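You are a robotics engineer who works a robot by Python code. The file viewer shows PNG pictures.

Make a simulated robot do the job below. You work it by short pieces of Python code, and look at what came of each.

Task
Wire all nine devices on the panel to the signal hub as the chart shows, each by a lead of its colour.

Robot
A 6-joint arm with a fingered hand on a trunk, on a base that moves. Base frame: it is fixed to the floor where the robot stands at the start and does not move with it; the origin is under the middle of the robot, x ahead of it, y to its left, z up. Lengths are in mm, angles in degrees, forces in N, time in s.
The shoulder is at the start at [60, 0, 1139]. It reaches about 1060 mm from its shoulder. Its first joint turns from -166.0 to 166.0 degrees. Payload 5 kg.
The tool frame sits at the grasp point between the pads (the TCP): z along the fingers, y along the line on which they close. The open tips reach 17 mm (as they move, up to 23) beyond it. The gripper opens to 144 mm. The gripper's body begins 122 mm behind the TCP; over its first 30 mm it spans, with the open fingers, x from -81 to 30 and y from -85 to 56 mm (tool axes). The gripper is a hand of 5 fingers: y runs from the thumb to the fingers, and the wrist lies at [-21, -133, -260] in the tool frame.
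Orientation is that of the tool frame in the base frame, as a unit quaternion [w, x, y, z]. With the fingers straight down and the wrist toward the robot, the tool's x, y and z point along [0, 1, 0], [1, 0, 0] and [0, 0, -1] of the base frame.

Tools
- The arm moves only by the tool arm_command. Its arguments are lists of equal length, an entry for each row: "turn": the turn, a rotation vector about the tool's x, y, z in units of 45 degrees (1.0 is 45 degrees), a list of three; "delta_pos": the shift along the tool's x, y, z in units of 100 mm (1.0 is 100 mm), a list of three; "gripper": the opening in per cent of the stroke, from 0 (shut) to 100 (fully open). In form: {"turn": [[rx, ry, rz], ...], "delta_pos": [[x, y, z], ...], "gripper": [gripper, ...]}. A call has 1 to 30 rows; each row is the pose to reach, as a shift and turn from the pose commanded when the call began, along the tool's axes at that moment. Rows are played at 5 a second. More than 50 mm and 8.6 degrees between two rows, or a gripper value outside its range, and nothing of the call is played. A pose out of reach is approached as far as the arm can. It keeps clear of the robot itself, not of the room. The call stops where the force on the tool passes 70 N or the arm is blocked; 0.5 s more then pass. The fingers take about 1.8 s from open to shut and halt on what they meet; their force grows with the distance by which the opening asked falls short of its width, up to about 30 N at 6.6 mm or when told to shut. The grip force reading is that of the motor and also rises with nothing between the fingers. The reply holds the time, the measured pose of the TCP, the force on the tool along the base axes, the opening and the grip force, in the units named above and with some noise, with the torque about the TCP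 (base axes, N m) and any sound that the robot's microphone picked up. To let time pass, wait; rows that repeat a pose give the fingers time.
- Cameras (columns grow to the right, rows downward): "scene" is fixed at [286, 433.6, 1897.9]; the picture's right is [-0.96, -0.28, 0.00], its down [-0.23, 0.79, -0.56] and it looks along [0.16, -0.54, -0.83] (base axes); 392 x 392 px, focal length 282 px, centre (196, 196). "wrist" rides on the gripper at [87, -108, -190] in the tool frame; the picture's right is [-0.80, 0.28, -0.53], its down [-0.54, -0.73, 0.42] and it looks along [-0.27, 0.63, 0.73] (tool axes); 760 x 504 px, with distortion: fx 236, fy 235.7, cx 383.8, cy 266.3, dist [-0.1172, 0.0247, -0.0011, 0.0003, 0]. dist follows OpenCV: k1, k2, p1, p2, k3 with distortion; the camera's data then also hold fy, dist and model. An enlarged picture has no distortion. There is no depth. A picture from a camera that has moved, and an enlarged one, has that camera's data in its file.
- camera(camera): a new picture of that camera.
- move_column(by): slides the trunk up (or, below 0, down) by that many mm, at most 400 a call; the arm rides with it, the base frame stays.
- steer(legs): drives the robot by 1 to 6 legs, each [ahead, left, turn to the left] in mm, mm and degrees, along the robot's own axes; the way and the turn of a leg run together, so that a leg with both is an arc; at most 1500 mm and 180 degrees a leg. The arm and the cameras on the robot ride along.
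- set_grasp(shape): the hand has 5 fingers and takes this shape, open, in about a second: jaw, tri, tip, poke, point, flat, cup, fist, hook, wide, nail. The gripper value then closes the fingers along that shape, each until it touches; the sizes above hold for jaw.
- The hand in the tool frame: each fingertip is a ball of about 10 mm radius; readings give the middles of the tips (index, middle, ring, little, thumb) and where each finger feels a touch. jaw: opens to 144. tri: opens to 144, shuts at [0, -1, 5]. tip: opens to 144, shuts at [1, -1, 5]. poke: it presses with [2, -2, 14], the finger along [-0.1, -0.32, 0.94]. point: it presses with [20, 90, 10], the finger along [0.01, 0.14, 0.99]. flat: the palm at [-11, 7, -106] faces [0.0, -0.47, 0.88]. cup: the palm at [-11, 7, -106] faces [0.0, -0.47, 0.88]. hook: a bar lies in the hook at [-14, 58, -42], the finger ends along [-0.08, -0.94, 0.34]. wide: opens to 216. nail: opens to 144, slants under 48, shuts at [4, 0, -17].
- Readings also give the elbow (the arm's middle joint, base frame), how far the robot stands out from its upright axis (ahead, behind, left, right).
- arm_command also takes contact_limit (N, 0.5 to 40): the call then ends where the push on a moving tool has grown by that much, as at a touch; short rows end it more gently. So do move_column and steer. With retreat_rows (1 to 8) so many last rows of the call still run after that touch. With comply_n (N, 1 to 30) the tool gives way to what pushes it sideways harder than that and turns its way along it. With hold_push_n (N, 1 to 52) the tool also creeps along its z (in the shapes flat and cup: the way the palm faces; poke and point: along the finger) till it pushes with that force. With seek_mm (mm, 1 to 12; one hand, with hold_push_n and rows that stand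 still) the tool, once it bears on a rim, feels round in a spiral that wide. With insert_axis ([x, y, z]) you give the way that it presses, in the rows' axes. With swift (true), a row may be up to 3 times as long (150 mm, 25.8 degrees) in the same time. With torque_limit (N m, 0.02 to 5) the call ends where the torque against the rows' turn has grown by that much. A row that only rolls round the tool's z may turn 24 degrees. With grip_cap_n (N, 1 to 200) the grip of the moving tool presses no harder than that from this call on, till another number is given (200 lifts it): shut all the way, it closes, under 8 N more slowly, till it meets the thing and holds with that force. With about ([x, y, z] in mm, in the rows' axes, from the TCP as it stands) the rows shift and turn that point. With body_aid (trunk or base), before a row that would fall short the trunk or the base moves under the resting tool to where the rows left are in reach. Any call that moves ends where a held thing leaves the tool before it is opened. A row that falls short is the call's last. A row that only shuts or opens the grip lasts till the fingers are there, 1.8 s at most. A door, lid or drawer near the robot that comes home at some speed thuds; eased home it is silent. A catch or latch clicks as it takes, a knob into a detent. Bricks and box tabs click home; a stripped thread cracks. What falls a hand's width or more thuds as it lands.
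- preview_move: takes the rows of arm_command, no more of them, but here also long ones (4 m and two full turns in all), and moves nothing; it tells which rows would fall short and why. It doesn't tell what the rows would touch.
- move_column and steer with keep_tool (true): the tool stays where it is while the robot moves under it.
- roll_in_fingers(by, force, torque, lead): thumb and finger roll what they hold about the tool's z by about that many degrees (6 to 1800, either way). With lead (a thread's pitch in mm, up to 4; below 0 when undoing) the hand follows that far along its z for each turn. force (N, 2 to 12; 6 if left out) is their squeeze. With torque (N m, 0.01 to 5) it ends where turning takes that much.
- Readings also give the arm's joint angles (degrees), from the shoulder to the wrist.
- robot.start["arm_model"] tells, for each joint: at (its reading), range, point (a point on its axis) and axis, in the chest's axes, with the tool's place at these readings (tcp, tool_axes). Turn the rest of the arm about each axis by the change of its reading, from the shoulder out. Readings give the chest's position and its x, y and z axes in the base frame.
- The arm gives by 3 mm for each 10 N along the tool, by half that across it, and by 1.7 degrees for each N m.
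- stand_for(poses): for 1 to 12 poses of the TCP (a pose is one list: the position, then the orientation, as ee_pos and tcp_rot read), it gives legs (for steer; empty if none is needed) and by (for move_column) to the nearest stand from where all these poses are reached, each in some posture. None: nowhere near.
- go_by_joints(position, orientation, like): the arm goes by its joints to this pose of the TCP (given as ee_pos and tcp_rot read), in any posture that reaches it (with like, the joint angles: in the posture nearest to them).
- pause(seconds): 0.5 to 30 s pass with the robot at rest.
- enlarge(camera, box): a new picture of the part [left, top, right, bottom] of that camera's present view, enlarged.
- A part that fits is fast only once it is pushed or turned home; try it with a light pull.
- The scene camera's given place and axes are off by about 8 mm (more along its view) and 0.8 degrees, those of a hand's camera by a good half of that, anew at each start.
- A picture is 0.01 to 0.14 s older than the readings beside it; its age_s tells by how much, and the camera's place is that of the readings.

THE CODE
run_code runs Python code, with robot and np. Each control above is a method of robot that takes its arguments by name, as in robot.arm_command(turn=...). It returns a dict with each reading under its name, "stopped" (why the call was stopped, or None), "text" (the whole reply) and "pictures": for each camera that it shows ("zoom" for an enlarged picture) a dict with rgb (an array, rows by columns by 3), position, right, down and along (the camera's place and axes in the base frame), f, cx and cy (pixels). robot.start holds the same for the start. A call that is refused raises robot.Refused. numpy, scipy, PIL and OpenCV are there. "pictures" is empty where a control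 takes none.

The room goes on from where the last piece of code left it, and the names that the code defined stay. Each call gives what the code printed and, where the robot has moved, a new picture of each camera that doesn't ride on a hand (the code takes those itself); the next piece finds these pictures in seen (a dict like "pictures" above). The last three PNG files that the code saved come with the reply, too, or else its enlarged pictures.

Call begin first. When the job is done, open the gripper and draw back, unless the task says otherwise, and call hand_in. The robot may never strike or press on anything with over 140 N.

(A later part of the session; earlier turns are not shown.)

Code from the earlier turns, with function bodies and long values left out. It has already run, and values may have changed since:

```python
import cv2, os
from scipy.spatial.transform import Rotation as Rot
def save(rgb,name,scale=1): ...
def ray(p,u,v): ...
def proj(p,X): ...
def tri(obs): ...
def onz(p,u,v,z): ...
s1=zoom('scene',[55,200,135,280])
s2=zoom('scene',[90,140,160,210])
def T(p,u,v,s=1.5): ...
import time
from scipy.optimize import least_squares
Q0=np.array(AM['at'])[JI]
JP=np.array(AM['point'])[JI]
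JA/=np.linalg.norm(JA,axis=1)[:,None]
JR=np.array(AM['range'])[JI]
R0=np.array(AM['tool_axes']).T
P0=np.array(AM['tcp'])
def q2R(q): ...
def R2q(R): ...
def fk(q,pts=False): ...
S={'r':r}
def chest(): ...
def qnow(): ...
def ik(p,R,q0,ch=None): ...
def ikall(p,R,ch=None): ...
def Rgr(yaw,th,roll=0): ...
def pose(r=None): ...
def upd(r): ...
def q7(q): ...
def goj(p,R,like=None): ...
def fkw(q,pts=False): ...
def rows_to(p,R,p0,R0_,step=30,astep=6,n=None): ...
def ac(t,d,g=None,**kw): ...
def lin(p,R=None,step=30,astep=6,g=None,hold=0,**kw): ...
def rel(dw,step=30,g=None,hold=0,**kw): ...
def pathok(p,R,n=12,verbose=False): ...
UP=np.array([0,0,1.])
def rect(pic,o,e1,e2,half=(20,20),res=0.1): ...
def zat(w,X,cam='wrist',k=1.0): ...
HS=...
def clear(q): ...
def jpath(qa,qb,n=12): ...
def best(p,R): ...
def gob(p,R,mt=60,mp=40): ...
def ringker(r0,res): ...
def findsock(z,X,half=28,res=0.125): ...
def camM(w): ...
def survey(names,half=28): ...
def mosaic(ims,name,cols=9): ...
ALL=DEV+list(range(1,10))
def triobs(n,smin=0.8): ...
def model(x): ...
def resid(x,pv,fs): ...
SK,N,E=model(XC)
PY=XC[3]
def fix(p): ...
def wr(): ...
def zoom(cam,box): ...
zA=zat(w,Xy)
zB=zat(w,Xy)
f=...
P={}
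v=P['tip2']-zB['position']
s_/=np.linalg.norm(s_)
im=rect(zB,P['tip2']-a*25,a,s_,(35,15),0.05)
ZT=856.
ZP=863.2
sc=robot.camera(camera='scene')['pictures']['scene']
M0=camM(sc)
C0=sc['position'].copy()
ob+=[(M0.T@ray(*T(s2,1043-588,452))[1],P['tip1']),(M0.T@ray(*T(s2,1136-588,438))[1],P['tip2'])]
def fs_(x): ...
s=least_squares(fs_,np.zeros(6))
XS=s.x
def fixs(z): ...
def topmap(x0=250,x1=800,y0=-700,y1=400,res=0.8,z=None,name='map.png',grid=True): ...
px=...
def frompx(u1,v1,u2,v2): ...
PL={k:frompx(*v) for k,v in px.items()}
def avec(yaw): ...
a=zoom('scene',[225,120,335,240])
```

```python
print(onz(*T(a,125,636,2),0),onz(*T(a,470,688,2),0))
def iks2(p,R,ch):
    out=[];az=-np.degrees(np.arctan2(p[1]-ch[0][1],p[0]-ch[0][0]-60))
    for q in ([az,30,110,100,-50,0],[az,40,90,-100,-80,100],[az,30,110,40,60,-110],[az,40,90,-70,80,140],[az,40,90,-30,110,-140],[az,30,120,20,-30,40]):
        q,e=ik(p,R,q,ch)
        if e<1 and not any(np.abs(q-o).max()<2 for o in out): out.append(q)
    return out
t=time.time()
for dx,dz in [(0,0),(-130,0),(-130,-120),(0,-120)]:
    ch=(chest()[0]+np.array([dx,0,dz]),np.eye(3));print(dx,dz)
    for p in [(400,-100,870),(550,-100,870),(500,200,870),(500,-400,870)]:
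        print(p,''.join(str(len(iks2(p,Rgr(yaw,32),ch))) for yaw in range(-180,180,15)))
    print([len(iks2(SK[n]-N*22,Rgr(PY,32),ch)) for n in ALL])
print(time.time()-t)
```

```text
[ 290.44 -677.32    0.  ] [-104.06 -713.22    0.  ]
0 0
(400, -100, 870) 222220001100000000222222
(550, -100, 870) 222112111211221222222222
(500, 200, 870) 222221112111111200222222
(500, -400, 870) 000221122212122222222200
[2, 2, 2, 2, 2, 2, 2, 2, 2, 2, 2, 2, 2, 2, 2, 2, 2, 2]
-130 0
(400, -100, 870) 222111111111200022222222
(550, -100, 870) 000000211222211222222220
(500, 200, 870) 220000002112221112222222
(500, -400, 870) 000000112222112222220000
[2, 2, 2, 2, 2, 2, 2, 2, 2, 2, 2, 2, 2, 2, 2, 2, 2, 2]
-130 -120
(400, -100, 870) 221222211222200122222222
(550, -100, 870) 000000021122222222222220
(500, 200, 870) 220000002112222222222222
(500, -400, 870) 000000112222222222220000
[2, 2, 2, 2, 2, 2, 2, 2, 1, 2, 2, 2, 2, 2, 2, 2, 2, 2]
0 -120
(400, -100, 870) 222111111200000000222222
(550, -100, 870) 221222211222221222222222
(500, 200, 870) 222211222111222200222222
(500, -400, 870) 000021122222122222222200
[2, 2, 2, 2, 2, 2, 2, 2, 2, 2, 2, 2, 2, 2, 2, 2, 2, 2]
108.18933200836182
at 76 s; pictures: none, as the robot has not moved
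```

```python
KS=[np.array([[0,-a[2],a[1]],[a[2],0,-a[0]],[-a[1],a[0],0]]) for a in JA];KS2=[k@k for k in KS];I3=np.eye(3)
def fkj(q):
    R=I3;t=np.zeros(3);L=np.empty((6,3));A=np.empty((6,3));an=np.radians(q-Q0);s_=np.sin(an);c_=1-np.cos(an)
    for i in range(6):
        L[i]=R@JP[i]+t;A[i]=R@JA[i];R=R@(I3+s_[i]*KS[i]+c_[i]*KS2[i]);t=L[i]-R@JP[i]
    return R@P0+t,R@R0,L,A
def fk(q,pts=False):
    o=fkj(np.asarray(q,float));return o[:3] if pts else o[:2]
def ik(p,R,q0,ch=None):
    cp,cR=ch or chest();pl=cR.T@(np.array(p,float)-cp);Rl=cR.T@R
    q=np.clip(np.array(q0,float),JR[:,0],JR[:,1]);last=1e9
    for it in range(60):
        a,b,L,A=fkj(q);e=np.r_[pl-a,200*cv2.Rodrigues(Rl@b.T)[0].ravel()];n=np.linalg.norm(e)
        if n<0.02 or (it>12 and last-n<0.01*n and abs(last-n)<0.01*n): break
        last=n
        J=np.vstack([np.cross(A,a-L).T,200*A.T])
        dq=np.degrees(np.linalg.solve(J.T@J+(1+n)*np.eye(6)*2,J.T@e));m=np.abs(dq).max()
        if m>25: dq*=25/m
        q=np.clip(q+dq,JR[:,0],JR[:,1])
    return q,n
def ikall(p,R,ch=None):
    out=[];cp=(ch or chest())[0];az=-np.degrees(np.arctan2(p[1]-cp[1],p[0]-cp[0]-60))
    for q in ([az,30,110,100,-50,0],[az,40,90,-100,-80,100],[az,30,110,40,60,-110],[az,40,90,-70,80,140],[az,40,90,-30,110,-140],[az,30,120,20,-30,40],[az,30,110,-30,40,50],[az,30,110,130,-30,-90],[az,40,90,-150,-110,70]):
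        q,e=ik(p,R,q,ch)
        if e<0.5 and not any(np.abs(q-o).max()<3 for o in out): out.append(q)
    return out
W0=np.array([290,-680,0.])
def clear(q):
    p,R,L=fkw(q,True)
    P=np.vstack([p+HS[:,:3]@R.T,L[3:],(L[3]+L[4])/2,L[2]]);rad=np.r_[HS[:,3],[62]*4,90]
    tab=(P[:,2]-rad-ZT);d=(SK[5]-P)@N
    pan=np.where(P[:,2]-rad<1135,d,d+45)-rad
    wall=(W0-P)@E-rad
    return round(tab.min()),round(pan.min()),round(wall.min())
def gob(p,R,mt=40,mp=25,q=None):
    sols=ikall(p,R) if q is None else [q]
    q0=qnow();c0=np.array(clear(q0))
    for q in sorted(sols,key=lambda s:np.abs(s-q0).max()+0.2*np.abs(s-q0).sum()):
        c=jpath(q0,q,16);lim=np.minimum([mt,mp,mp],np.minimum(c0,clear(q))-3)
        if (c>=lim).all() and min(clear(q))>5: return goj(p,R,q)
        print('path too close',c,q)
    print('no way found');return None
print(clear(qnow()),S['r']['ee_pos'])
t,yaw=PL['yC1'];t0=time.time()
for th in (10,20,30):
    p=t-avec(yaw)*32+UP*8
    print(th,[(np.round(q).astype(int).tolist(),clear(q)) for q in ikall(p,Rgr(yaw+180,th))])
    for hy in (-90,-60,-30,30,60,90,120,150,180):
        print('   ',hy,[(np.round(q).astype(int).tolist(),clear(q)) for q in ikall((520,-400,871),Rgr(hy,th))])
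print(time.time()-t0)
```

```text
(329, 286, 18) [449.9, -601.1, 1199.5]
10 [([51, 40, 95, 129, -19, -86], (0, 199, 24)), ([51, 40, 95, -61, 19, 85], (0, 199, 24))]
    -90 [([29, 55, 67, -59, 107, 128], (0, 39, 178))]
    -60 [([27, 44, 87, -62, 81, 124], (0, 85, 226))]
    -30 [([28, 35, 104, 140, -56, -29], (0, 110, 208)), ([28, 35, 104, -70, 56, 121], (0, 110, 208))]
    30 [([43, 27, 118, 37, -4, -16], (0, 204, 178)), ([43, 27, 118, -145, 4, 162], (0, 204, 178))]
    60 [([51, 31, 111, -97, -24, 99], (0, 186, 154)), ([52, 31, 111, 70, 24, -94], (0, 186, 154))]
    90 [([55, 39, 96, -111, -51, 100], (0, 176, 144)), ([55, 39, 96, 43, 51, -107], (0, 176, 144))]
    120 [([54, 49, 78, -116, -78, 99], (0, 155, 82)), ([54, 49, 78, 20, 78, -125], (0, 155, 82))]
    150 [([51, 61, 57, -116, -105, 97], (0, 132, 52)), ([51, 61, 57, -2, 105, -149], (0, 132, 52))]
    180 [([45, 71, 38, -112, -132, 95], (0, 122, 61))]
20 [([55, 39, 100, 95, -6, -55], (0, 236, 24)), ([55, 39, 100, -88, 6, 122], (1, 236, 24))]
    -90 [([26, 53, 73, -62, 101, 141], (0, 36, 215))]
    -60 [([25, 41, 95, 154, -74, 2], (0, 104, 242)), ([25, 41, 95, -67, 74, 141], (0, 104, 242))]
    -30 [([28, 32, 113, 123, -47, -12], (0, 140, 218)), ([28, 32, 113, -82, 47, 143], (0, 140, 218))]
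    30 [([49, 28, 120, -43, -14, 71], (0, 220, 170)), ([49, 28, 120, 130, 14, -116], (0, 220, 170))]
    60 [([56, 35, 107, -95, -37, 105], (0, 195, 140)), ([56, 35, 107, 66, 37, -94], (0, 195, 140))]
    90 [([57, 45, 88, -109, -64, 111], (0, 178, 101)), ([57, 45, 88, 36, 64, -104], (0, 178, 101))]
    120 [([55, 58, 64, -113, -92, 114], (0, 148, 44)), ([55, 58, 64, 12, 93, -121], (0, 148, 44))]
    150 [([49, 73, 37, -107, -126, 119], (0, 118, 28)), ([49, 73, 36, -15, 126, -149], (0, 118, 28))]
    180 []
30 [([58, 39, 104, -21, -11, 66], (1, 263, 25)), ([58, 39, 104, 154, 11, -120], (1, 263, 25))]
    -90 [([23, 53, 77, -67, 98, 154], (1, 33, 248))]
    -60 [([22, 40, 102, 142, -70, 17], (1, 121, 242)), ([22, 40, 102, -76, 70, 159], (1, 121, 242))]
    -30 [([28, 30, 120, 103, -44, 12], (1, 172, 227)), ([28, 30, 120, -100, 44, 169], (1, 172, 227))]
    30 [([54, 30, 121, -49, -27, 85], (1, 220, 164)), ([54, 30, 121, 117, 27, -109], (1, 220, 164))]
    60 [([60, 39, 103, -91, -49, 111], (1, 205, 128)), ([60, 39, 103, 63, 49, -94], (1, 205, 128))]
    90 [([59, 52, 79, 31, 76, -101], (1, 179, 62)), ([59, 52, 79, -106, -76, 122], (1, 179, 62))]
    120 [([55, 68, 48, 4, 109, -120], (1, 142, 8)), ([55, 68, 48, -105, -109, 131], (1, 142, 8))]
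    150 []
    180 []
0.9509012699127197
at 76 s; pictures: none, as the robot has not moved
```

```python
from scipy.ndimage import map_coordinates
from scipy.optimize import minimize
def plugpts(tip,a,cam,parts='all'):
    v=tip-a*25-cam;v/=np.linalg.norm(v);s=np.cross(a,v);s/=np.linalg.norm(s);u=np.cross(s,a)
    if u@v>0: u=-u       # u faces the camera
    th=a-(a@v)*v;th/=np.linalg.norm(th);sg=np.sign(u@th) or 1
    P=[];Nn=[];W=[]
    def side(s0,s1,r0,r1,n,w):
        ss=np.linspace(s0,s1,n);rr=np.linspace(r0,r1,n)
        for k in (1,-1):
            P.append(tip-ss[:,None]*a+k*rr[:,None]*s);Nn.append(np.tile(k*s,(n,1)));W.append(np.full(n,w))
    def arc(s0,r,d,n,w,lim=60):
        ph=np.radians(np.linspace(-lim,lim,n));rad=np.sin(ph)[:,None]*s+np.cos(ph)[:,None]*u*d
        P.append(tip-s0*a+r*rad);tg=np.cos(ph)[:,None]*s-np.sin(ph)[:,None]*u*d
        nn=np.cross(tg,v);Nn.append(nn/np.linalg.norm(nn,axis=1)[:,None]);W.append(np.full(n,w))
    av=a@v
    side(1.6,10.5-max(0,av)*8,4,4,10,1.5);arc(0.0,2.9,sg,7,1.5)
    arc(20.4,7.2,1,11,1.)
    if parts=='all':
        side(21.5,41.5,7.2,7.2,14,1.);side(45.5,53.5,4.3,3,5,.7);arc(43.2,6.2,-sg,8,.7,75)
    else:
        side(21.5,41.5,7.2,7.2,14,.6);side(45.5,53.5,4.3,3,5,.5)
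    return np.vstack(P),np.vstack(Nn),np.concatenate(W)
def prep(z,sig):
    im=np.sqrt(z['rgb'].astype(np.float32)+4)*16
    return cv2.GaussianBlur(im,(0,0),sig) if sig else im
def escore(z,im,tip,a,h,parts='all',sat=25):
    P,Nn,W=plugpts(tip,a,z['position'],parts)
    uv=proj(z,np.stack([P+Nn*h,P-Nn*h])).astype(np.float32)
    c=cv2.remap(im,uv[...,0],uv[...,1],cv2.INTER_LINEAR,borderMode=cv2.BORDER_REPLICATE)
    d=np.linalg.norm(c[0]-c[1],axis=1)
    return (W*d/(d+sat)).sum()/W.sum()
def drawplug(z,tip,a,name=None,parts='all',crop=None):
    im=cv2.resize(z['rgb'],None,fx=2,fy=2,interpolation=cv2.INTER_CUBIC)
    P,_,_=plugpts(tip,a,z['position'],parts)
    for u,v in proj(z,P): cv2.circle(im,(int(round(2*u+.5)),int(round(2*v+.5))),2,(255,0,0),-1)
    if crop:
        u,v=(2*proj(z,tip-a*20)).astype(int);u=np.clip(u,crop,im.shape[1]-crop);v=np.clip(v,crop,im.shape[0]-crop)
        im=im[v-crop:v+crop,u-crop:u+crop]
    if name: save(im,name)
    return im
def fit_table(z,tip,yaw,rng=6,yr=9,z0=None):
    tip=np.array(tip,float);tip[2]=ZP if z0 is None else z0;c=tip-avec(yaw)*27;mm=z['f']/np.linalg.norm(c-z['position'])
    im=prep(z,0.4*mm);cand=[]
    for dy in np.arange(-yr,yr+.1,3):
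        a=avec(yaw+dy);b=avec(yaw+dy+90)
        for i in np.arange(-rng,rng+.1,1.5):
            for j in np.arange(-rng,rng+.1,1.):
                cc=c+a*i+b*j;cand.append((escore(z,im,cc+a*27,a,0.7),cc[0],cc[1],yaw+dy))
    cand.sort(reverse=True);im=prep(z,0.7);res=[]
    for cnd in cand[:4]:
        x=np.array(cnd[1:])
        for h in (0.5,0.25):
            f=lambda x:-escore(z,im,np.array([x[0],x[1],c[2]])+avec(x[2])*27,avec(x[2]),h)
            o=minimize(f,x,method='Nelder-Mead',options=dict(initial_simplex=x+np.vstack([np.zeros(3),np.diag([.6,.6,1.5])]),xatol=.02,fatol=1e-4));x=o.x
        res.append((o.fun,tuple(x)))
    fn,x=min(res);return np.array([x[0],x[1],c[2]])+avec(x[2])*27,x[2],-fn
FM=np.array([0.5,-0.5,4.3])   # middle between the two tips, tool frame
def grasp_pose(tip,yaw,th,rev=False,s=32,h=0):
    R=Rgr(yaw+(180 if rev else 0),th);m=tip-avec(yaw)*s;m=np.array([m[0],m[1],ZT+11+h])
    return m-R@FM,R
tip,yaw=PL['yC1']
p,R=grasp_pose(tip,yaw,20,True,h=45)
r=ac([[0,0,0]],[[0,0,0]],17)
lin((470,-550,1200));
r=gob(p+np.array([-20,20,60]),R);print(r['joint angles'])
r=lin(p+np.array([-25,0,0]),R,hold=2);print(r['ee_pos'],r['gripper_width'],r['contact_force'])
w=wr();z=zat(w,tip-avec(yaw)*27);t2,y2,s_=fit_table(z,tip,yaw);print(tip,yaw,t2,y2,s_)
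drawplug(z,t2,avec(y2),'a.png')
```

```text
[55.2, 24.4, 0.0, 105.3, -29.5, 11.8, 59.7]
[471.1, -580.2, 916.4] 26.0 [-0.4, 0.5, 0.5]
[ 465.85 -578.43  863.2 ] -176.53177074108282 [ 464.35 -578.88  863.2 ] -178.25766368103288 0.44061538041346293
at 82 s; pictures: scene, a.png
```

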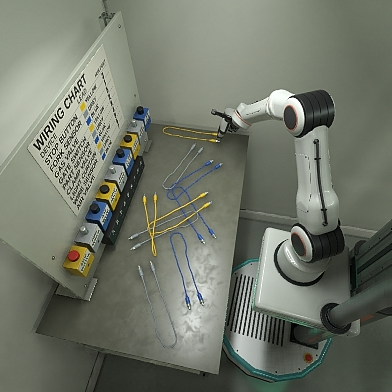

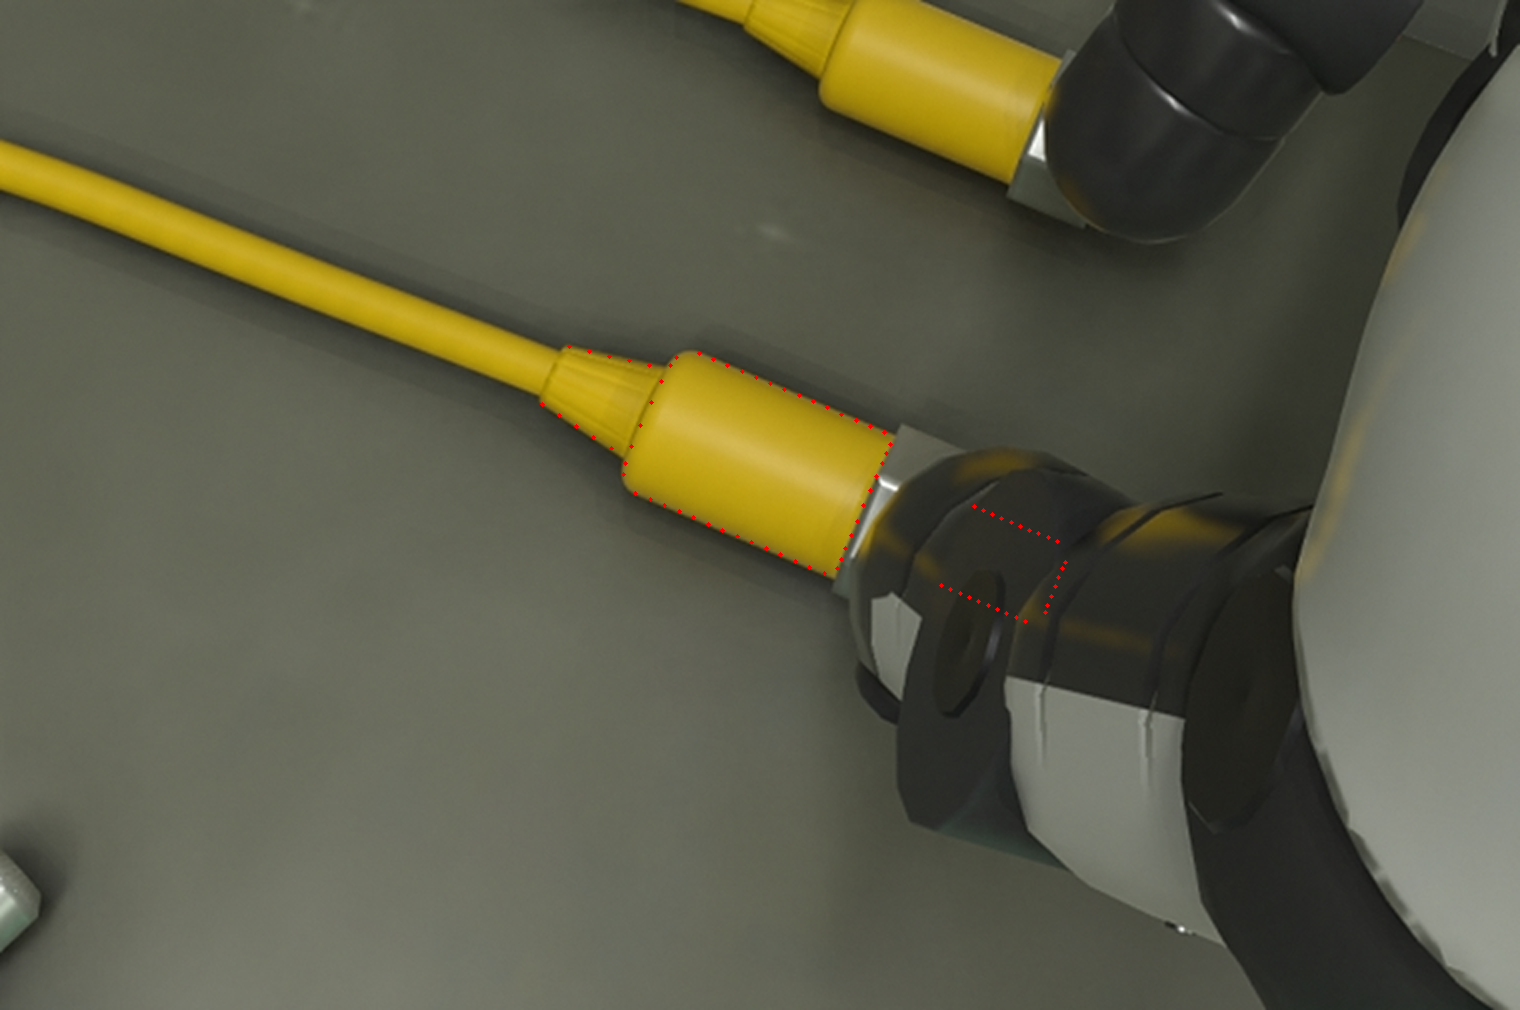

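```python
p,R=grasp_pose(t2,y2,20,True)
r=lin(p+UP*22,R,hold=1);r=lin(p+UP*7,R,step=8,hold=2);print(r['ee_pos'],p,r['contact_force'])
r=lin(p-UP*4,R,step=1.2,contact_limit=3);print(r['text'])
w=wr();z=zat(w,t2-avec(y2)*27);drawplug(z,t2,avec(y2),'a.png')
```

```text
[493.6, -577.8, 878.1] [ 494.41 -578.47  870.87] [-0.3, -0.1, -0.6]
STOPPED: stopped in row 3: the force on the tool changed by as much as was asked; the commanded pose now lies on the row's line, as far along as the tool got
clock: 84.5
ee_pos: [493.4, -577.3, 878.4]
tcp_rot: [-0.001, 0.985, 0.014, 0.174]
contact_force: [-0.6, 0.2, 2.7]
torque: [0.11, 0.02, 0.0]
gripper_width: 23.5
gripper_force: 0.1
shape: tip
fingertips: [[0.0, 21.8, 5.1], [-12.4, -4.5, -67.2], [-34.6, -10.4, -77.9], [-52.3, -12.2, -87.3], [0.5, -23.4, 3.6]]
touch: [-, -, -, -, [-7.6, -25.3, 17.5]]
joint angles: [54.3, 37.5, 0.0, 100.8, -87.5, 7.4, 122.3]
elbow: [204.9, -200.1, 1395.3]
joints allow a turn about the tool's z of: [110.0, 0.0]
trunk travel left (down, up): [-548.0, 42.0]
robot x, y, heading: [-2.1, -0.8, -0.1]
stands out: [517.0, 319.0, 319.0, 639.0]
chest position: [-0.1, -0.8, 1138.3]
chest axes: [[1.0, 0.0, -0.0005], [0.0, 1.0, 0.001], [0.0005, -0.001, 1.0]]
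stopped in row 3: the force on the tool changed by as much as was asked; the commanded pose now lies on the row's line, as far along as the tool got
at 84 s; pictures: scene, a.png
```

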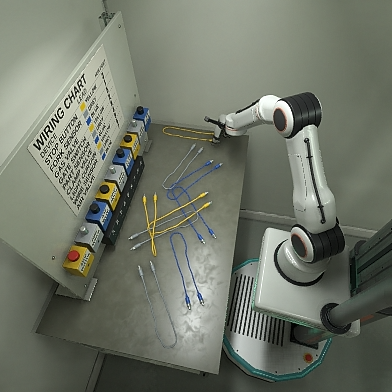

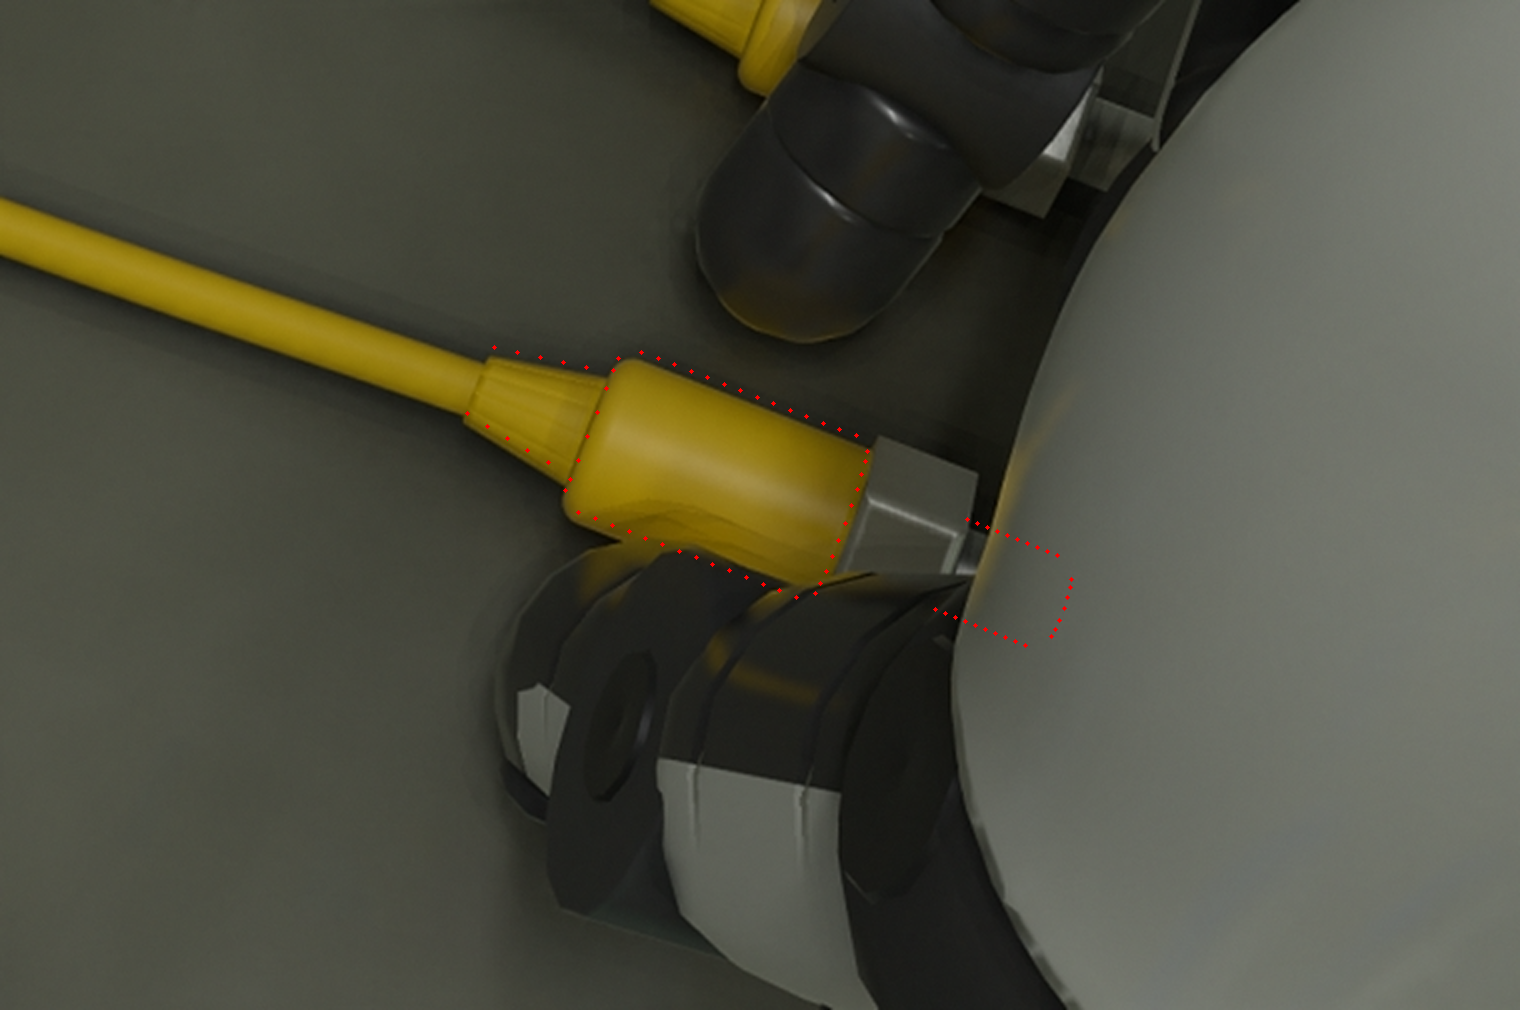

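```python
def brief(r):
    print({k:r.get(k) for k in ['ee_pos','contact_force','mean force','gripper_width','gripper_force','touch']},'tips',r['fingertips'][0],r['fingertips'][4], [l for l in r['text'].split('\n') if 'sound' in l or 'click' in l or 'hear' in l])
r=ac([[0,0,0]]*3,[[0,0,0]]*3,0,grip_cap_n=12);brief(r);print(r['text'])
w=wr();z=zat(w,t2-avec(y2)*27);drawplug(z,t2,avec(y2),'a.png')
```

```text
{'ee_pos': [494.0, -576.6, 878.6], 'contact_force': [0.4, 0.4, 0.9], 'mean force': [0.21, 0.63, 2.38], 'gripper_width': 6.5, 'gripper_force': 6.8, 'touch': [[0.8, 6.2, 7.8], None, None, None, [-1.1, -7.7, 7.7]]} tips [2.0, 13.0, 5.5] [1.4, -14.5, 4.2] []
clock: 86.3
ee_pos: [494.0, -576.6, 878.6]
tcp_rot: [-0.001, 0.985, 0.014, 0.171]
contact_force: [0.4, 0.4, 0.9]
mean force: [0.21, 0.63, 2.38]
torque: [0.02, 0.02, -0.02]
gripper_width: 6.5
gripper_force: 6.8
shape: tip
fingertips: [[2.0, 13.0, 5.5], [-11.6, -5.4, -80.2], [-36.3, -9.8, -91.3], [-52.2, -7.9, -98.4], [1.4, -14.5, 4.2]]
touch: [[0.8, 6.2, 7.8], -, -, -, [-1.1, -7.7, 7.7]]
joint angles: [54.1, 37.4, 0.0, 100.7, -85.1, 8.0, 119.3]
elbow: [207.3, -198.4, 1394.9]
joints allow a turn about the tool's z of: [110.0, 0.0]
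trunk travel left (down, up): [-548.0, 42.0]
robot x, y, heading: [-2.1, -0.8, -0.1]
stands out: [519.0, 319.0, 319.0, 639.0]
chest position: [-0.0, -0.9, 1138.2]
chest axes: [[1.0, 0.0, -0.0006], [0.0, 1.0, 0.0011], [0.0006, -0.0011, 1.0]]
at 86 s; pictures: scene, a.png
```

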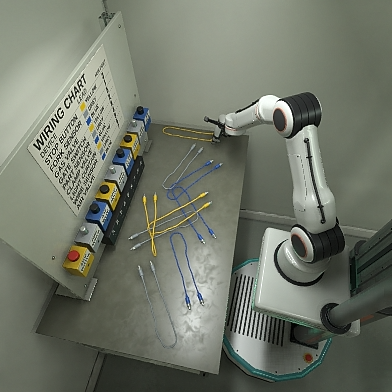

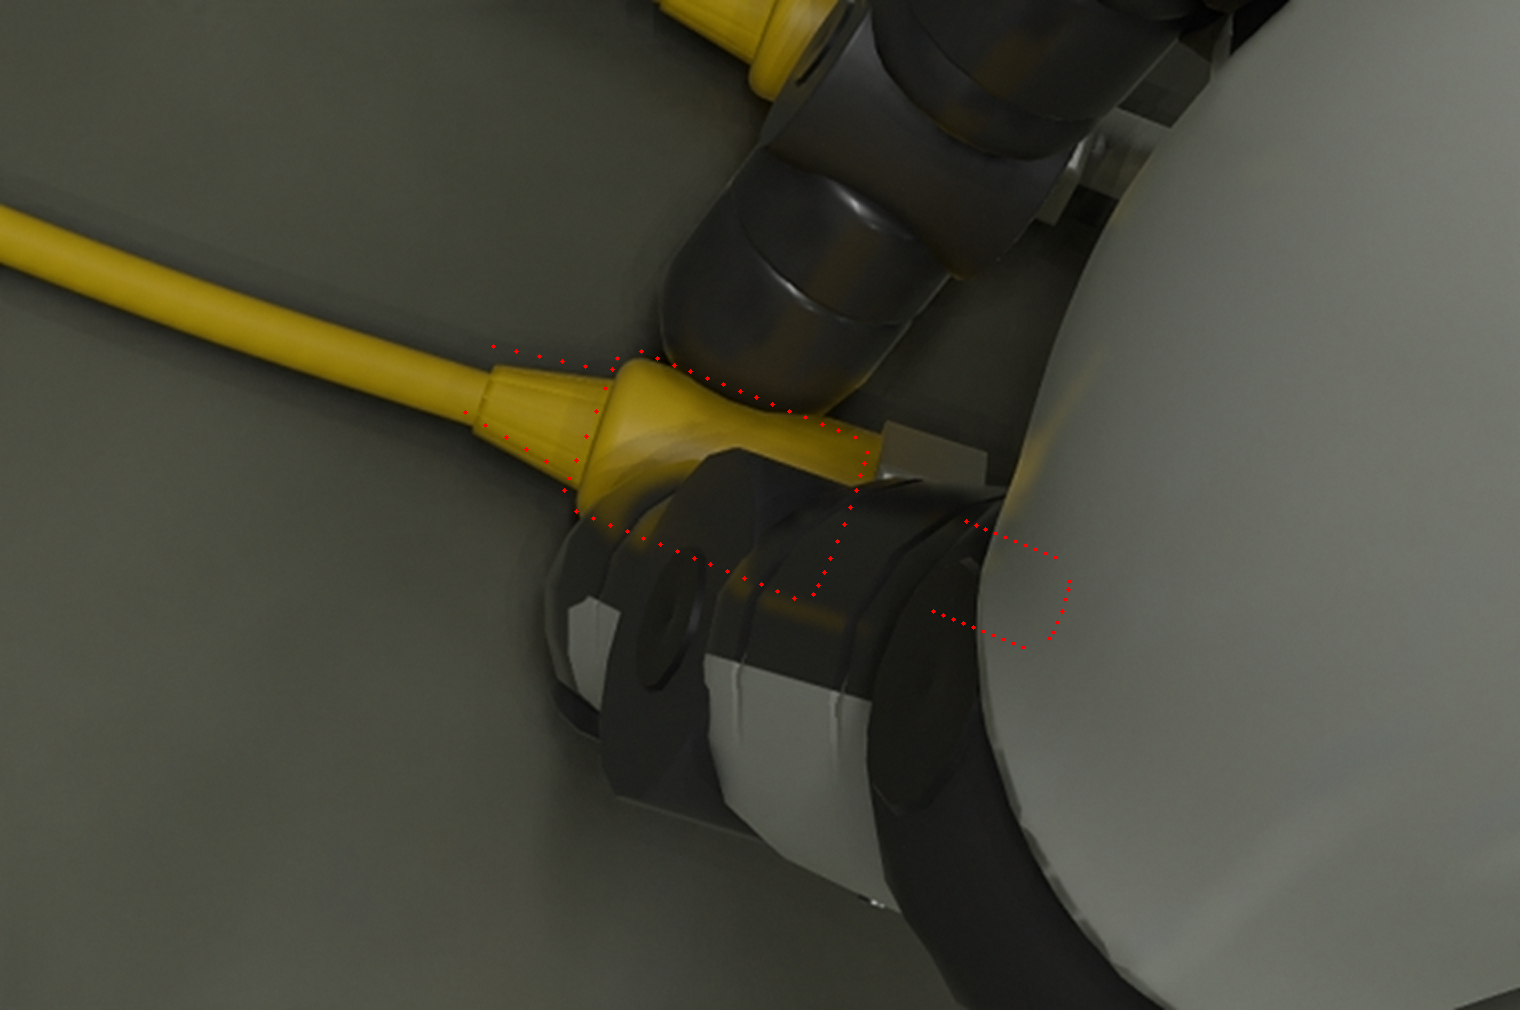

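```python
r=rel([0,0,12],step=4,hold=2);brief(r)
r=rel([0,0,30],step=8,hold=3);brief(r)
def drawtips(z,im):
    p,R=pose()
    for f in (S['r']['fingertips'][0],S['r']['fingertips'][4]):
        X=p+R@np.array(f);v=X-z['position'];v/=np.linalg.norm(v);e1=np.cross(v,UP);e1/=np.linalg.norm(e1);e2=np.cross(v,e1)
        for ph in np.linspace(0,6.28,40):
            u=2*proj(z,X+10*(e1*np.cos(ph)+e2*np.sin(ph)))+.5;cv2.circle(im,(int(u[0]),int(u[1])),2,(0,255,0),-1)
p,R=pose();w=wr();z=zat(w,p);im=cv2.resize(z['rgb'],None,fx=2,fy=2,interpolation=cv2.INTER_CUBIC);drawtips(z,im);save(im,'a.png')
s0=fixs(robot.camera(camera='scene')['pictures']['scene']);zs=zat(s0,p,'scene',0.7);save(zs['rgb'],'b.png',2)
```

```text
{'ee_pos': [493.4, -577.6, 890.1], 'contact_force': [0.5, -0.2, 0.2], 'mean force': [0.1, 0.47, 0.38], 'gripper_width': 5.1, 'gripper_force': 5.5, 'touch': [[-0.2, 6.0, 8.4], None, None, None, [-1.4, -6.9, 7.7]]} tips [1.3, 13.4, 5.4] [0.1, -14.7, 4.1] []
{'ee_pos': [494.6, -577.8, 918.1], 'contact_force': [0.4, -0.2, -1.2], 'mean force': [0.02, 0.18, -0.02], 'gripper_width': 5.1, 'gripper_force': 5.4, 'touch': [[0.1, 5.9, 8.5], None, None, None, [-1.1, -6.9, 8.0]]} tips [1.3, 13.4, 5.4] [0.1, -14.7, 4.1] []
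at 89 s; pictures: scene, a.png, b.png
```

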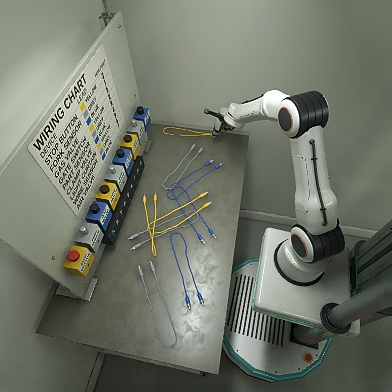

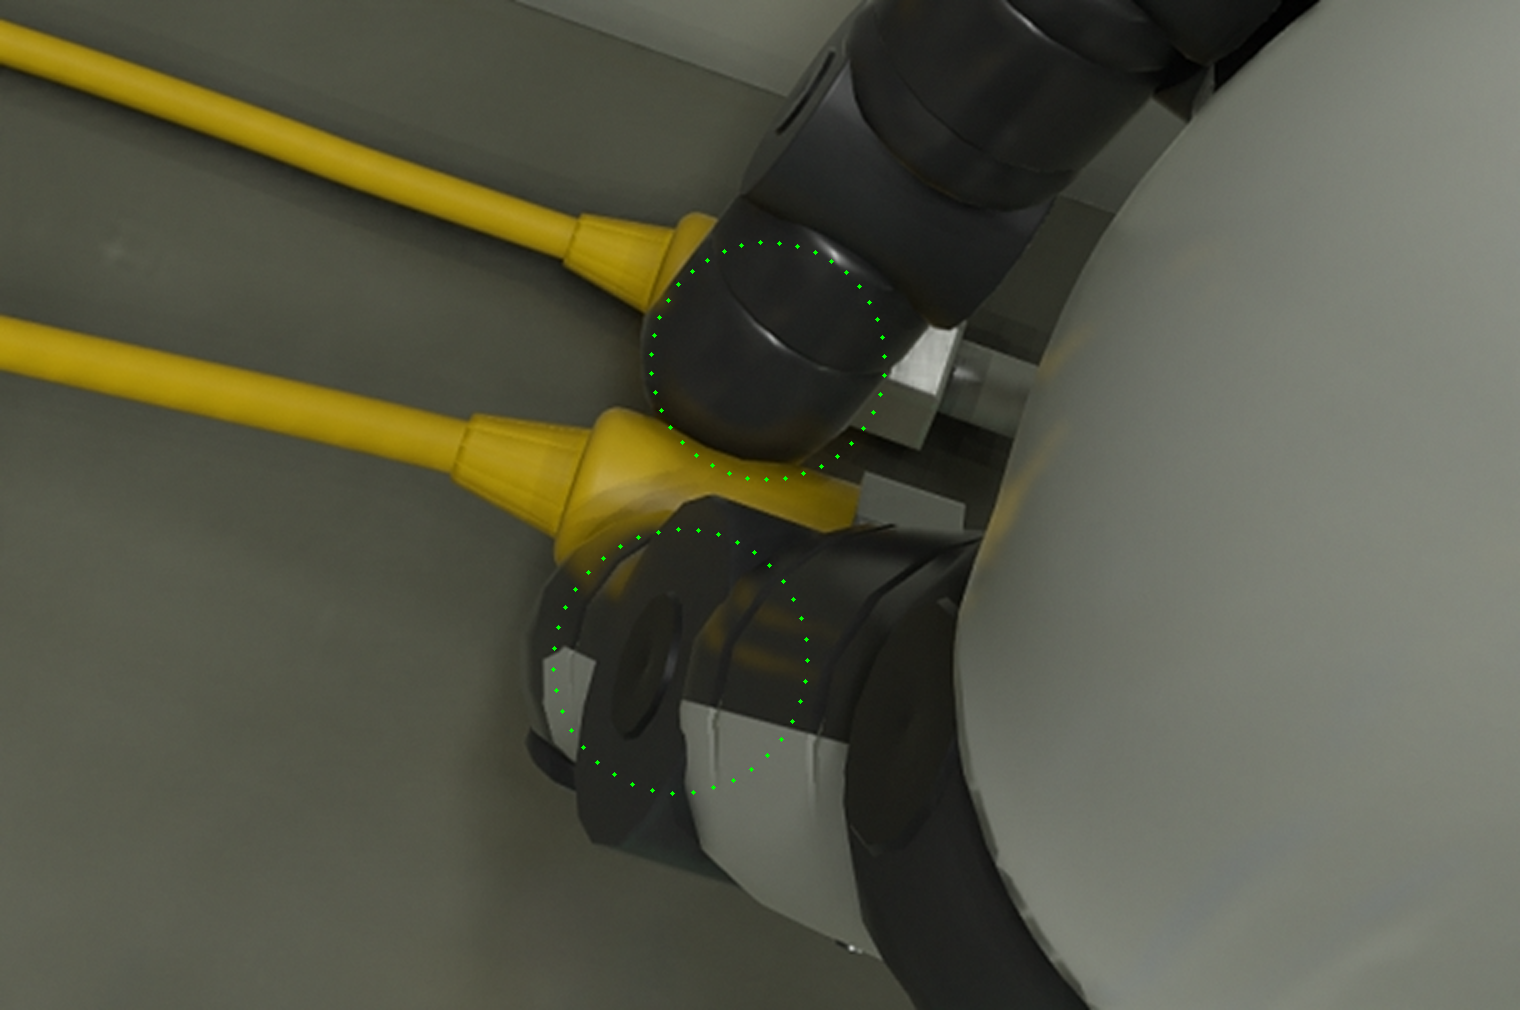

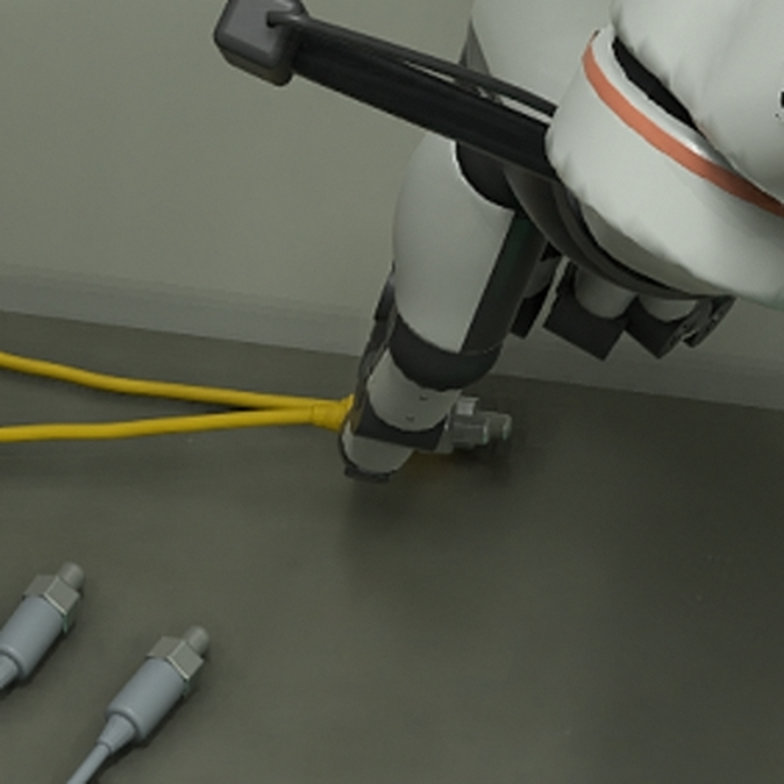

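```python
def show(p,R): return [(np.round(q).astype(int).tolist(),clear(q)[1:]) for q in ikall(p,R)]
for pos in [(420,-335,879),(380,-400,879),(650,-420,879)]:
    print(pos)
    for hy in (-90,-75,-60,90,120,150):
        print('  ',hy,show(pos,Rgr(hy,20)),'->',show(pos,Rgr(hy+180,32)))
print(show(SK[9]-N*35,Rgr(PY,32)))
```

```text
(420, -335, 879)
   -90 [([25, 36, 102, -57, 88, 154], (130, 288))] -> [([65, 39, 102, -105, -75, 110], (274, 127)), ([65, 39, 102, 33, 75, -112], (274, 127))]
   -75 [([23, 32, 111, 162, -78, 17], (161, 318)), ([23, 32, 111, -62, 78, 153], (161, 318))] -> [([63, 45, 92, 20, 86, -118], (263, 94)), ([62, 45, 92, -109, -86, 112], (263, 94))]
   -60 [([23, 27, 120, 148, -67, 10], (199, 315)), ([22, 27, 119, -68, 67, 153], (198, 315))] -> [([59, 50, 82, 8, 98, -126], (236, 74)), ([59, 50, 82, -112, -98, 114], (236, 74))]
   90 [([63, 32, 111, -107, -61, 98], (273, 174)), ([63, 32, 111, 41, 61, -115], (273, 174))] -> [([20, 38, 106, -64, 87, 170], (127, 321))]
   120 [([59, 41, 94, -116, -83, 98], (243, 116)), ([59, 41, 94, 17, 83, -129], (243, 116))] -> [([19, 27, 126, 135, -65, 30], (219, 314))]
   150 [([53, 49, 80, -121, -102, 95], (213, 100)), ([53, 49, 80, -5, 102, -148], (213, 100))] -> [([26, 18, 142, 90, -47, 32], (272, 302))]
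(380, -400, 879)
   -90 [([33, 36, 103, -60, 84, 151], (175, 226))] -> [([72, 45, 92, -107, -82, 114], (319, 65)), ([72, 45, 92, 25, 82, -113], (319, 65))]
   -75 [([32, 31, 112, 155, -73, 11], (206, 256)), ([32, 31, 112, -65, 73, 151], (206, 256))] -> [([68, 50, 82, 13, 95, -121], (307, 32)), ([68, 50, 82, -110, -95, 116], (307, 33))]
   -60 [([32, 26, 121, 141, -62, 4], (243, 253)), ([32, 26, 121, -73, 62, 151], (243, 253))] -> [([65, 56, 72, 0, 107, -130], (280, 12)), ([65, 56, 72, -112, -107, 118], (280, 12))]
   90 [([70, 37, 102, -110, -68, 101], (317, 112)), ([70, 37, 102, 32, 68, -117], (317, 112))] -> [([28, 37, 108, 159, -82, 35], (172, 259)), ([28, 37, 108, -68, 82, 169], (172, 259))]
   120 [([65, 46, 85, -117, -90, 100], (288, 54)), ([65, 46, 85, 10, 90, -133], (288, 54))] -> [([29, 26, 128, 125, -59, 27], (264, 252))]
   150 [([59, 53, 71, -121, -110, 96], (258, 39)), ([59, 53, 71, -12, 110, -155], (258, 39))] -> [([40, 18, 142, 74, -41, 33], (317, 240)), ([39, 18, 142, -127, 41, -169], (317, 240))]
(650, -420, 879)
   -90 [] -> [([52, 70, 45, 26, 85, -85], (51, 24)), ([52, 70, 45, -105, -85, 144], (51, 24))]
   -75 [([22, 70, 40, -72, 112, 119], (-62, 215))] -> []
   -60 [([22, 59, 60, -68, 91, 124], (-24, 212))] -> []
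   90 [([49, 59, 61, 30, 68, -87], (50, 71)), ([49, 59, 61, -113, -68, 130], (50, 71))] -> []
   120 [] -> [([19, 55, 72, 152, -82, 12], (-4, 212)), ([19, 55, 72, -75, 82, 145], (-4, 212))]
   150 [] -> [([24, 43, 96, 118, -49, 0], (50, 199)), ([23, 43, 96, -87, 49, 154], (50, 199))]
[([17, 30, 109, 94, -27, -10], (22, 309)), ([17, 30, 109, -100, 27, 156], (22, 309))]
at 89 s; pictures: none, as the robot has not moved
```

```python
r=rel([0,20,40],step=20);brief(r)
R=Rgr(-90,20);p=np.array([425,-335,950.])
print(pathok(p,R,verbose=False))
r=lin(p,R,step=20,astep=4);brief(r);print(r['joint angles'],r['tcp_rot'],R2q(R))
r=lin(p-UP*62,R,step=15,hold=1);brief(r)
r=rel([0,0,-16],step=1.5,contact_limit=2);brief(r)
p,R=pose();w=wr();z=zat(w,p,k=1.5);save(z['rgb'],'a.png',1.5)
```

```text
{'ee_pos': [492.3, -557.4, 959.3], 'contact_force': [0.8, 0.5, 0.3], 'mean force': None, 'gripper_width': 5.8, 'gripper_force': 5.5, 'touch': [[0.0, 5.9, 9.0], None, None, None, [-1.2, -6.0, 7.2]]} tips [1.3, 13.4, 5.4] [1.2, -14.5, 3.7] []
(np.float64(0.016004541275136376), np.float64(23.167796040158393), array([ 24.44,  29.81, 100.88, -59.67,  96.84, 146.44]))
STOPPED: stopped in row 8: the held thing left the tool; the commanded pose is now the measured one
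{'ee_pos': [474.8, -497.1, 958.4], 'contact_force': [0.4, 0.7, -0.8], 'mean force': None, 'gripper_width': 0.1, 'gripper_force': 7.6, 'touch': None} tips [1.9, 8.8, 6.3] [-0.2, -10.3, 3.9] ['heard: thud, thud']
[41.9, 22.4, 0.0, 111.3, -73.9, 37.8, 120.7] [0.034, 0.964, -0.201, 0.169] [0.12278780396897283, 0.696364240320019, -0.6963642403200189, 0.12278780396897283]
{'ee_pos': [424.4, -334.2, 888.2], 'contact_force': [0.1, -0.1, -0.2], 'mean force': None, 'gripper_width': 0.1, 'gripper_force': 11.8, 'touch': None} tips [3.2, 7.5, 6.0] [0.1, -8.4, 3.8] ['heard: thud, thud']
STOPPED: stopped in row 8: the force on the tool changed by as much as was asked; the commanded pose now lies on the row's line, as far along as the tool got
{'ee_pos': [424.2, -334.2, 877.8], 'contact_force': [-0.4, 0.2, -1.1], 'mean force': None, 'gripper_width': 0.1, 'gripper_force': 11.7, 'touch': None} tips [3.2, 7.5, 6.0] [0.1, -8.4, 3.8] []
at 98 s; pictures: scene, a.png
```

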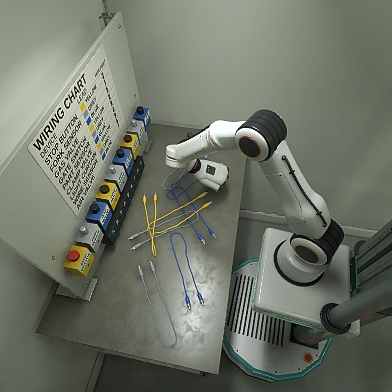

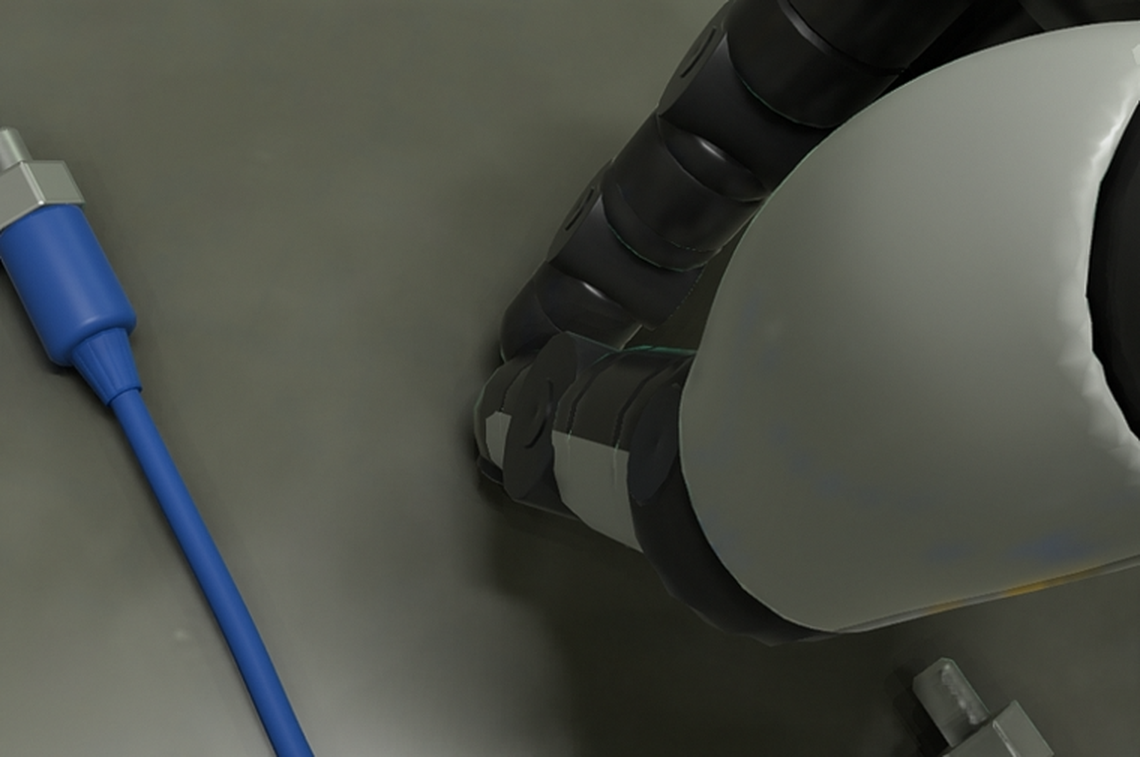

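```python
r=rel([0,0,100],step=25,g=17)
w=wr();save(w['rgb'],'a.png',1.5)
topmap(300,800,-700,-200,0.5)
```

```text
at 99 s; pictures: scene, a.png, map.png
```

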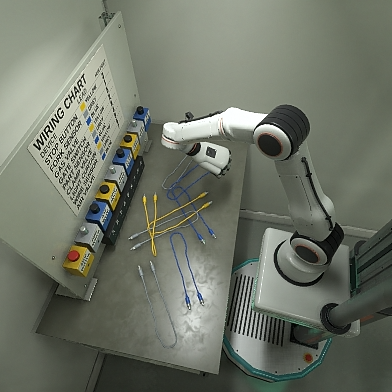

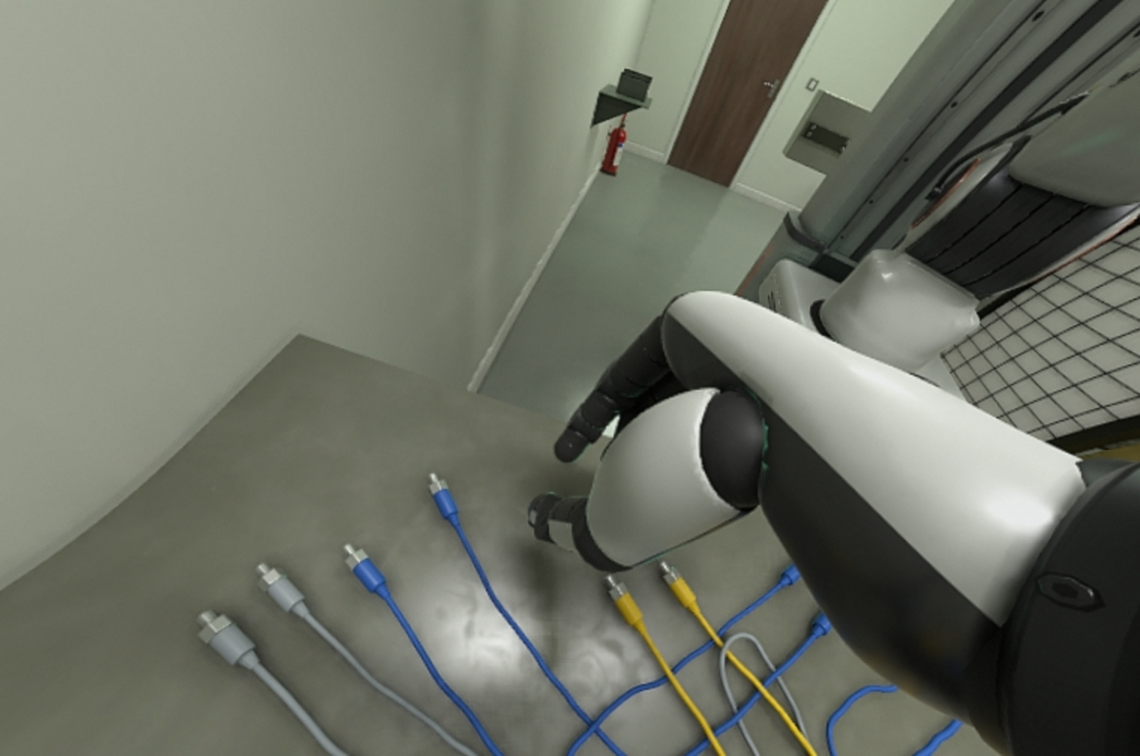

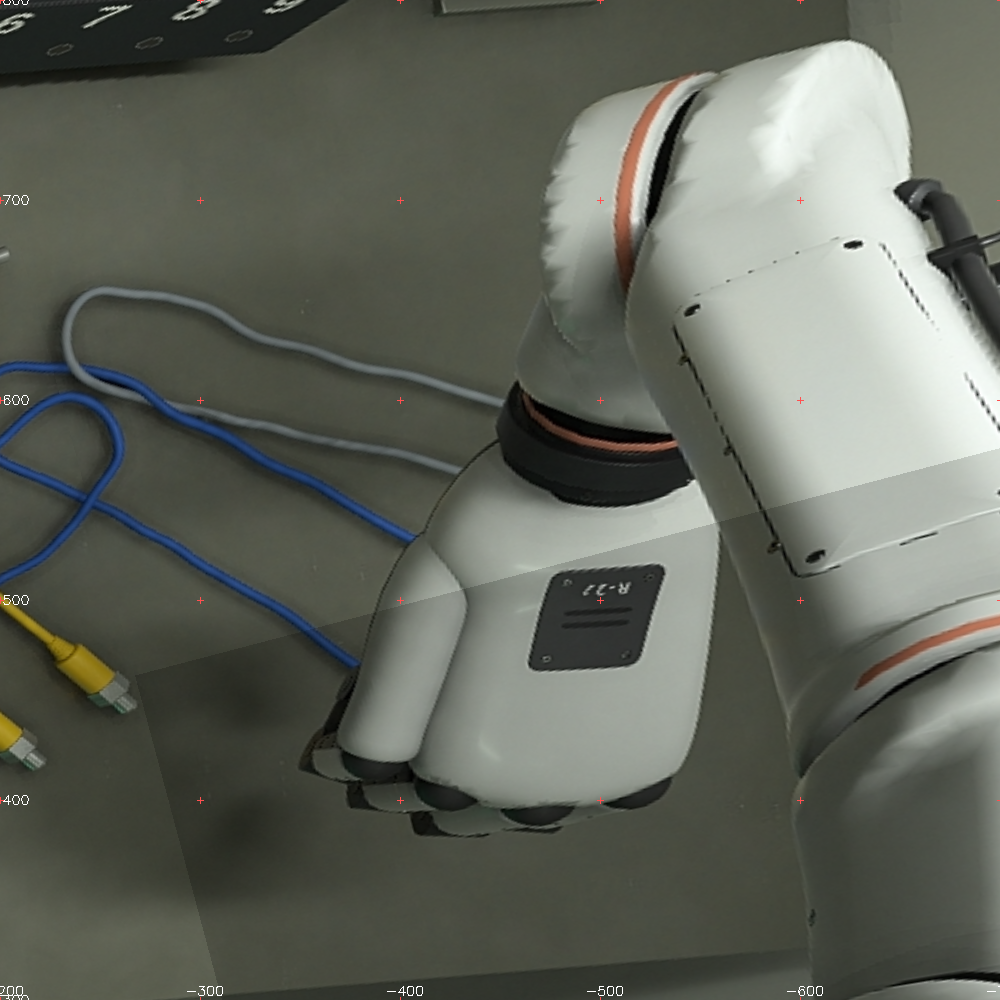

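```python
class Halt(Exception): pass
def chk(r):
    if r is None or r.get('stopped'): raise Halt(r and r['stopped'])
    return r
def park():
    p,R=pose()
    if p[2]<1000: chk(rel([0,0,1000-p[2]],step=30))
    return chk(gob((440,-520,1230),Rgr(5,20)))
park();topmap(300,800,-700,-200,0.6)
```

```text
at 104 s; pictures: scene, map.png
```

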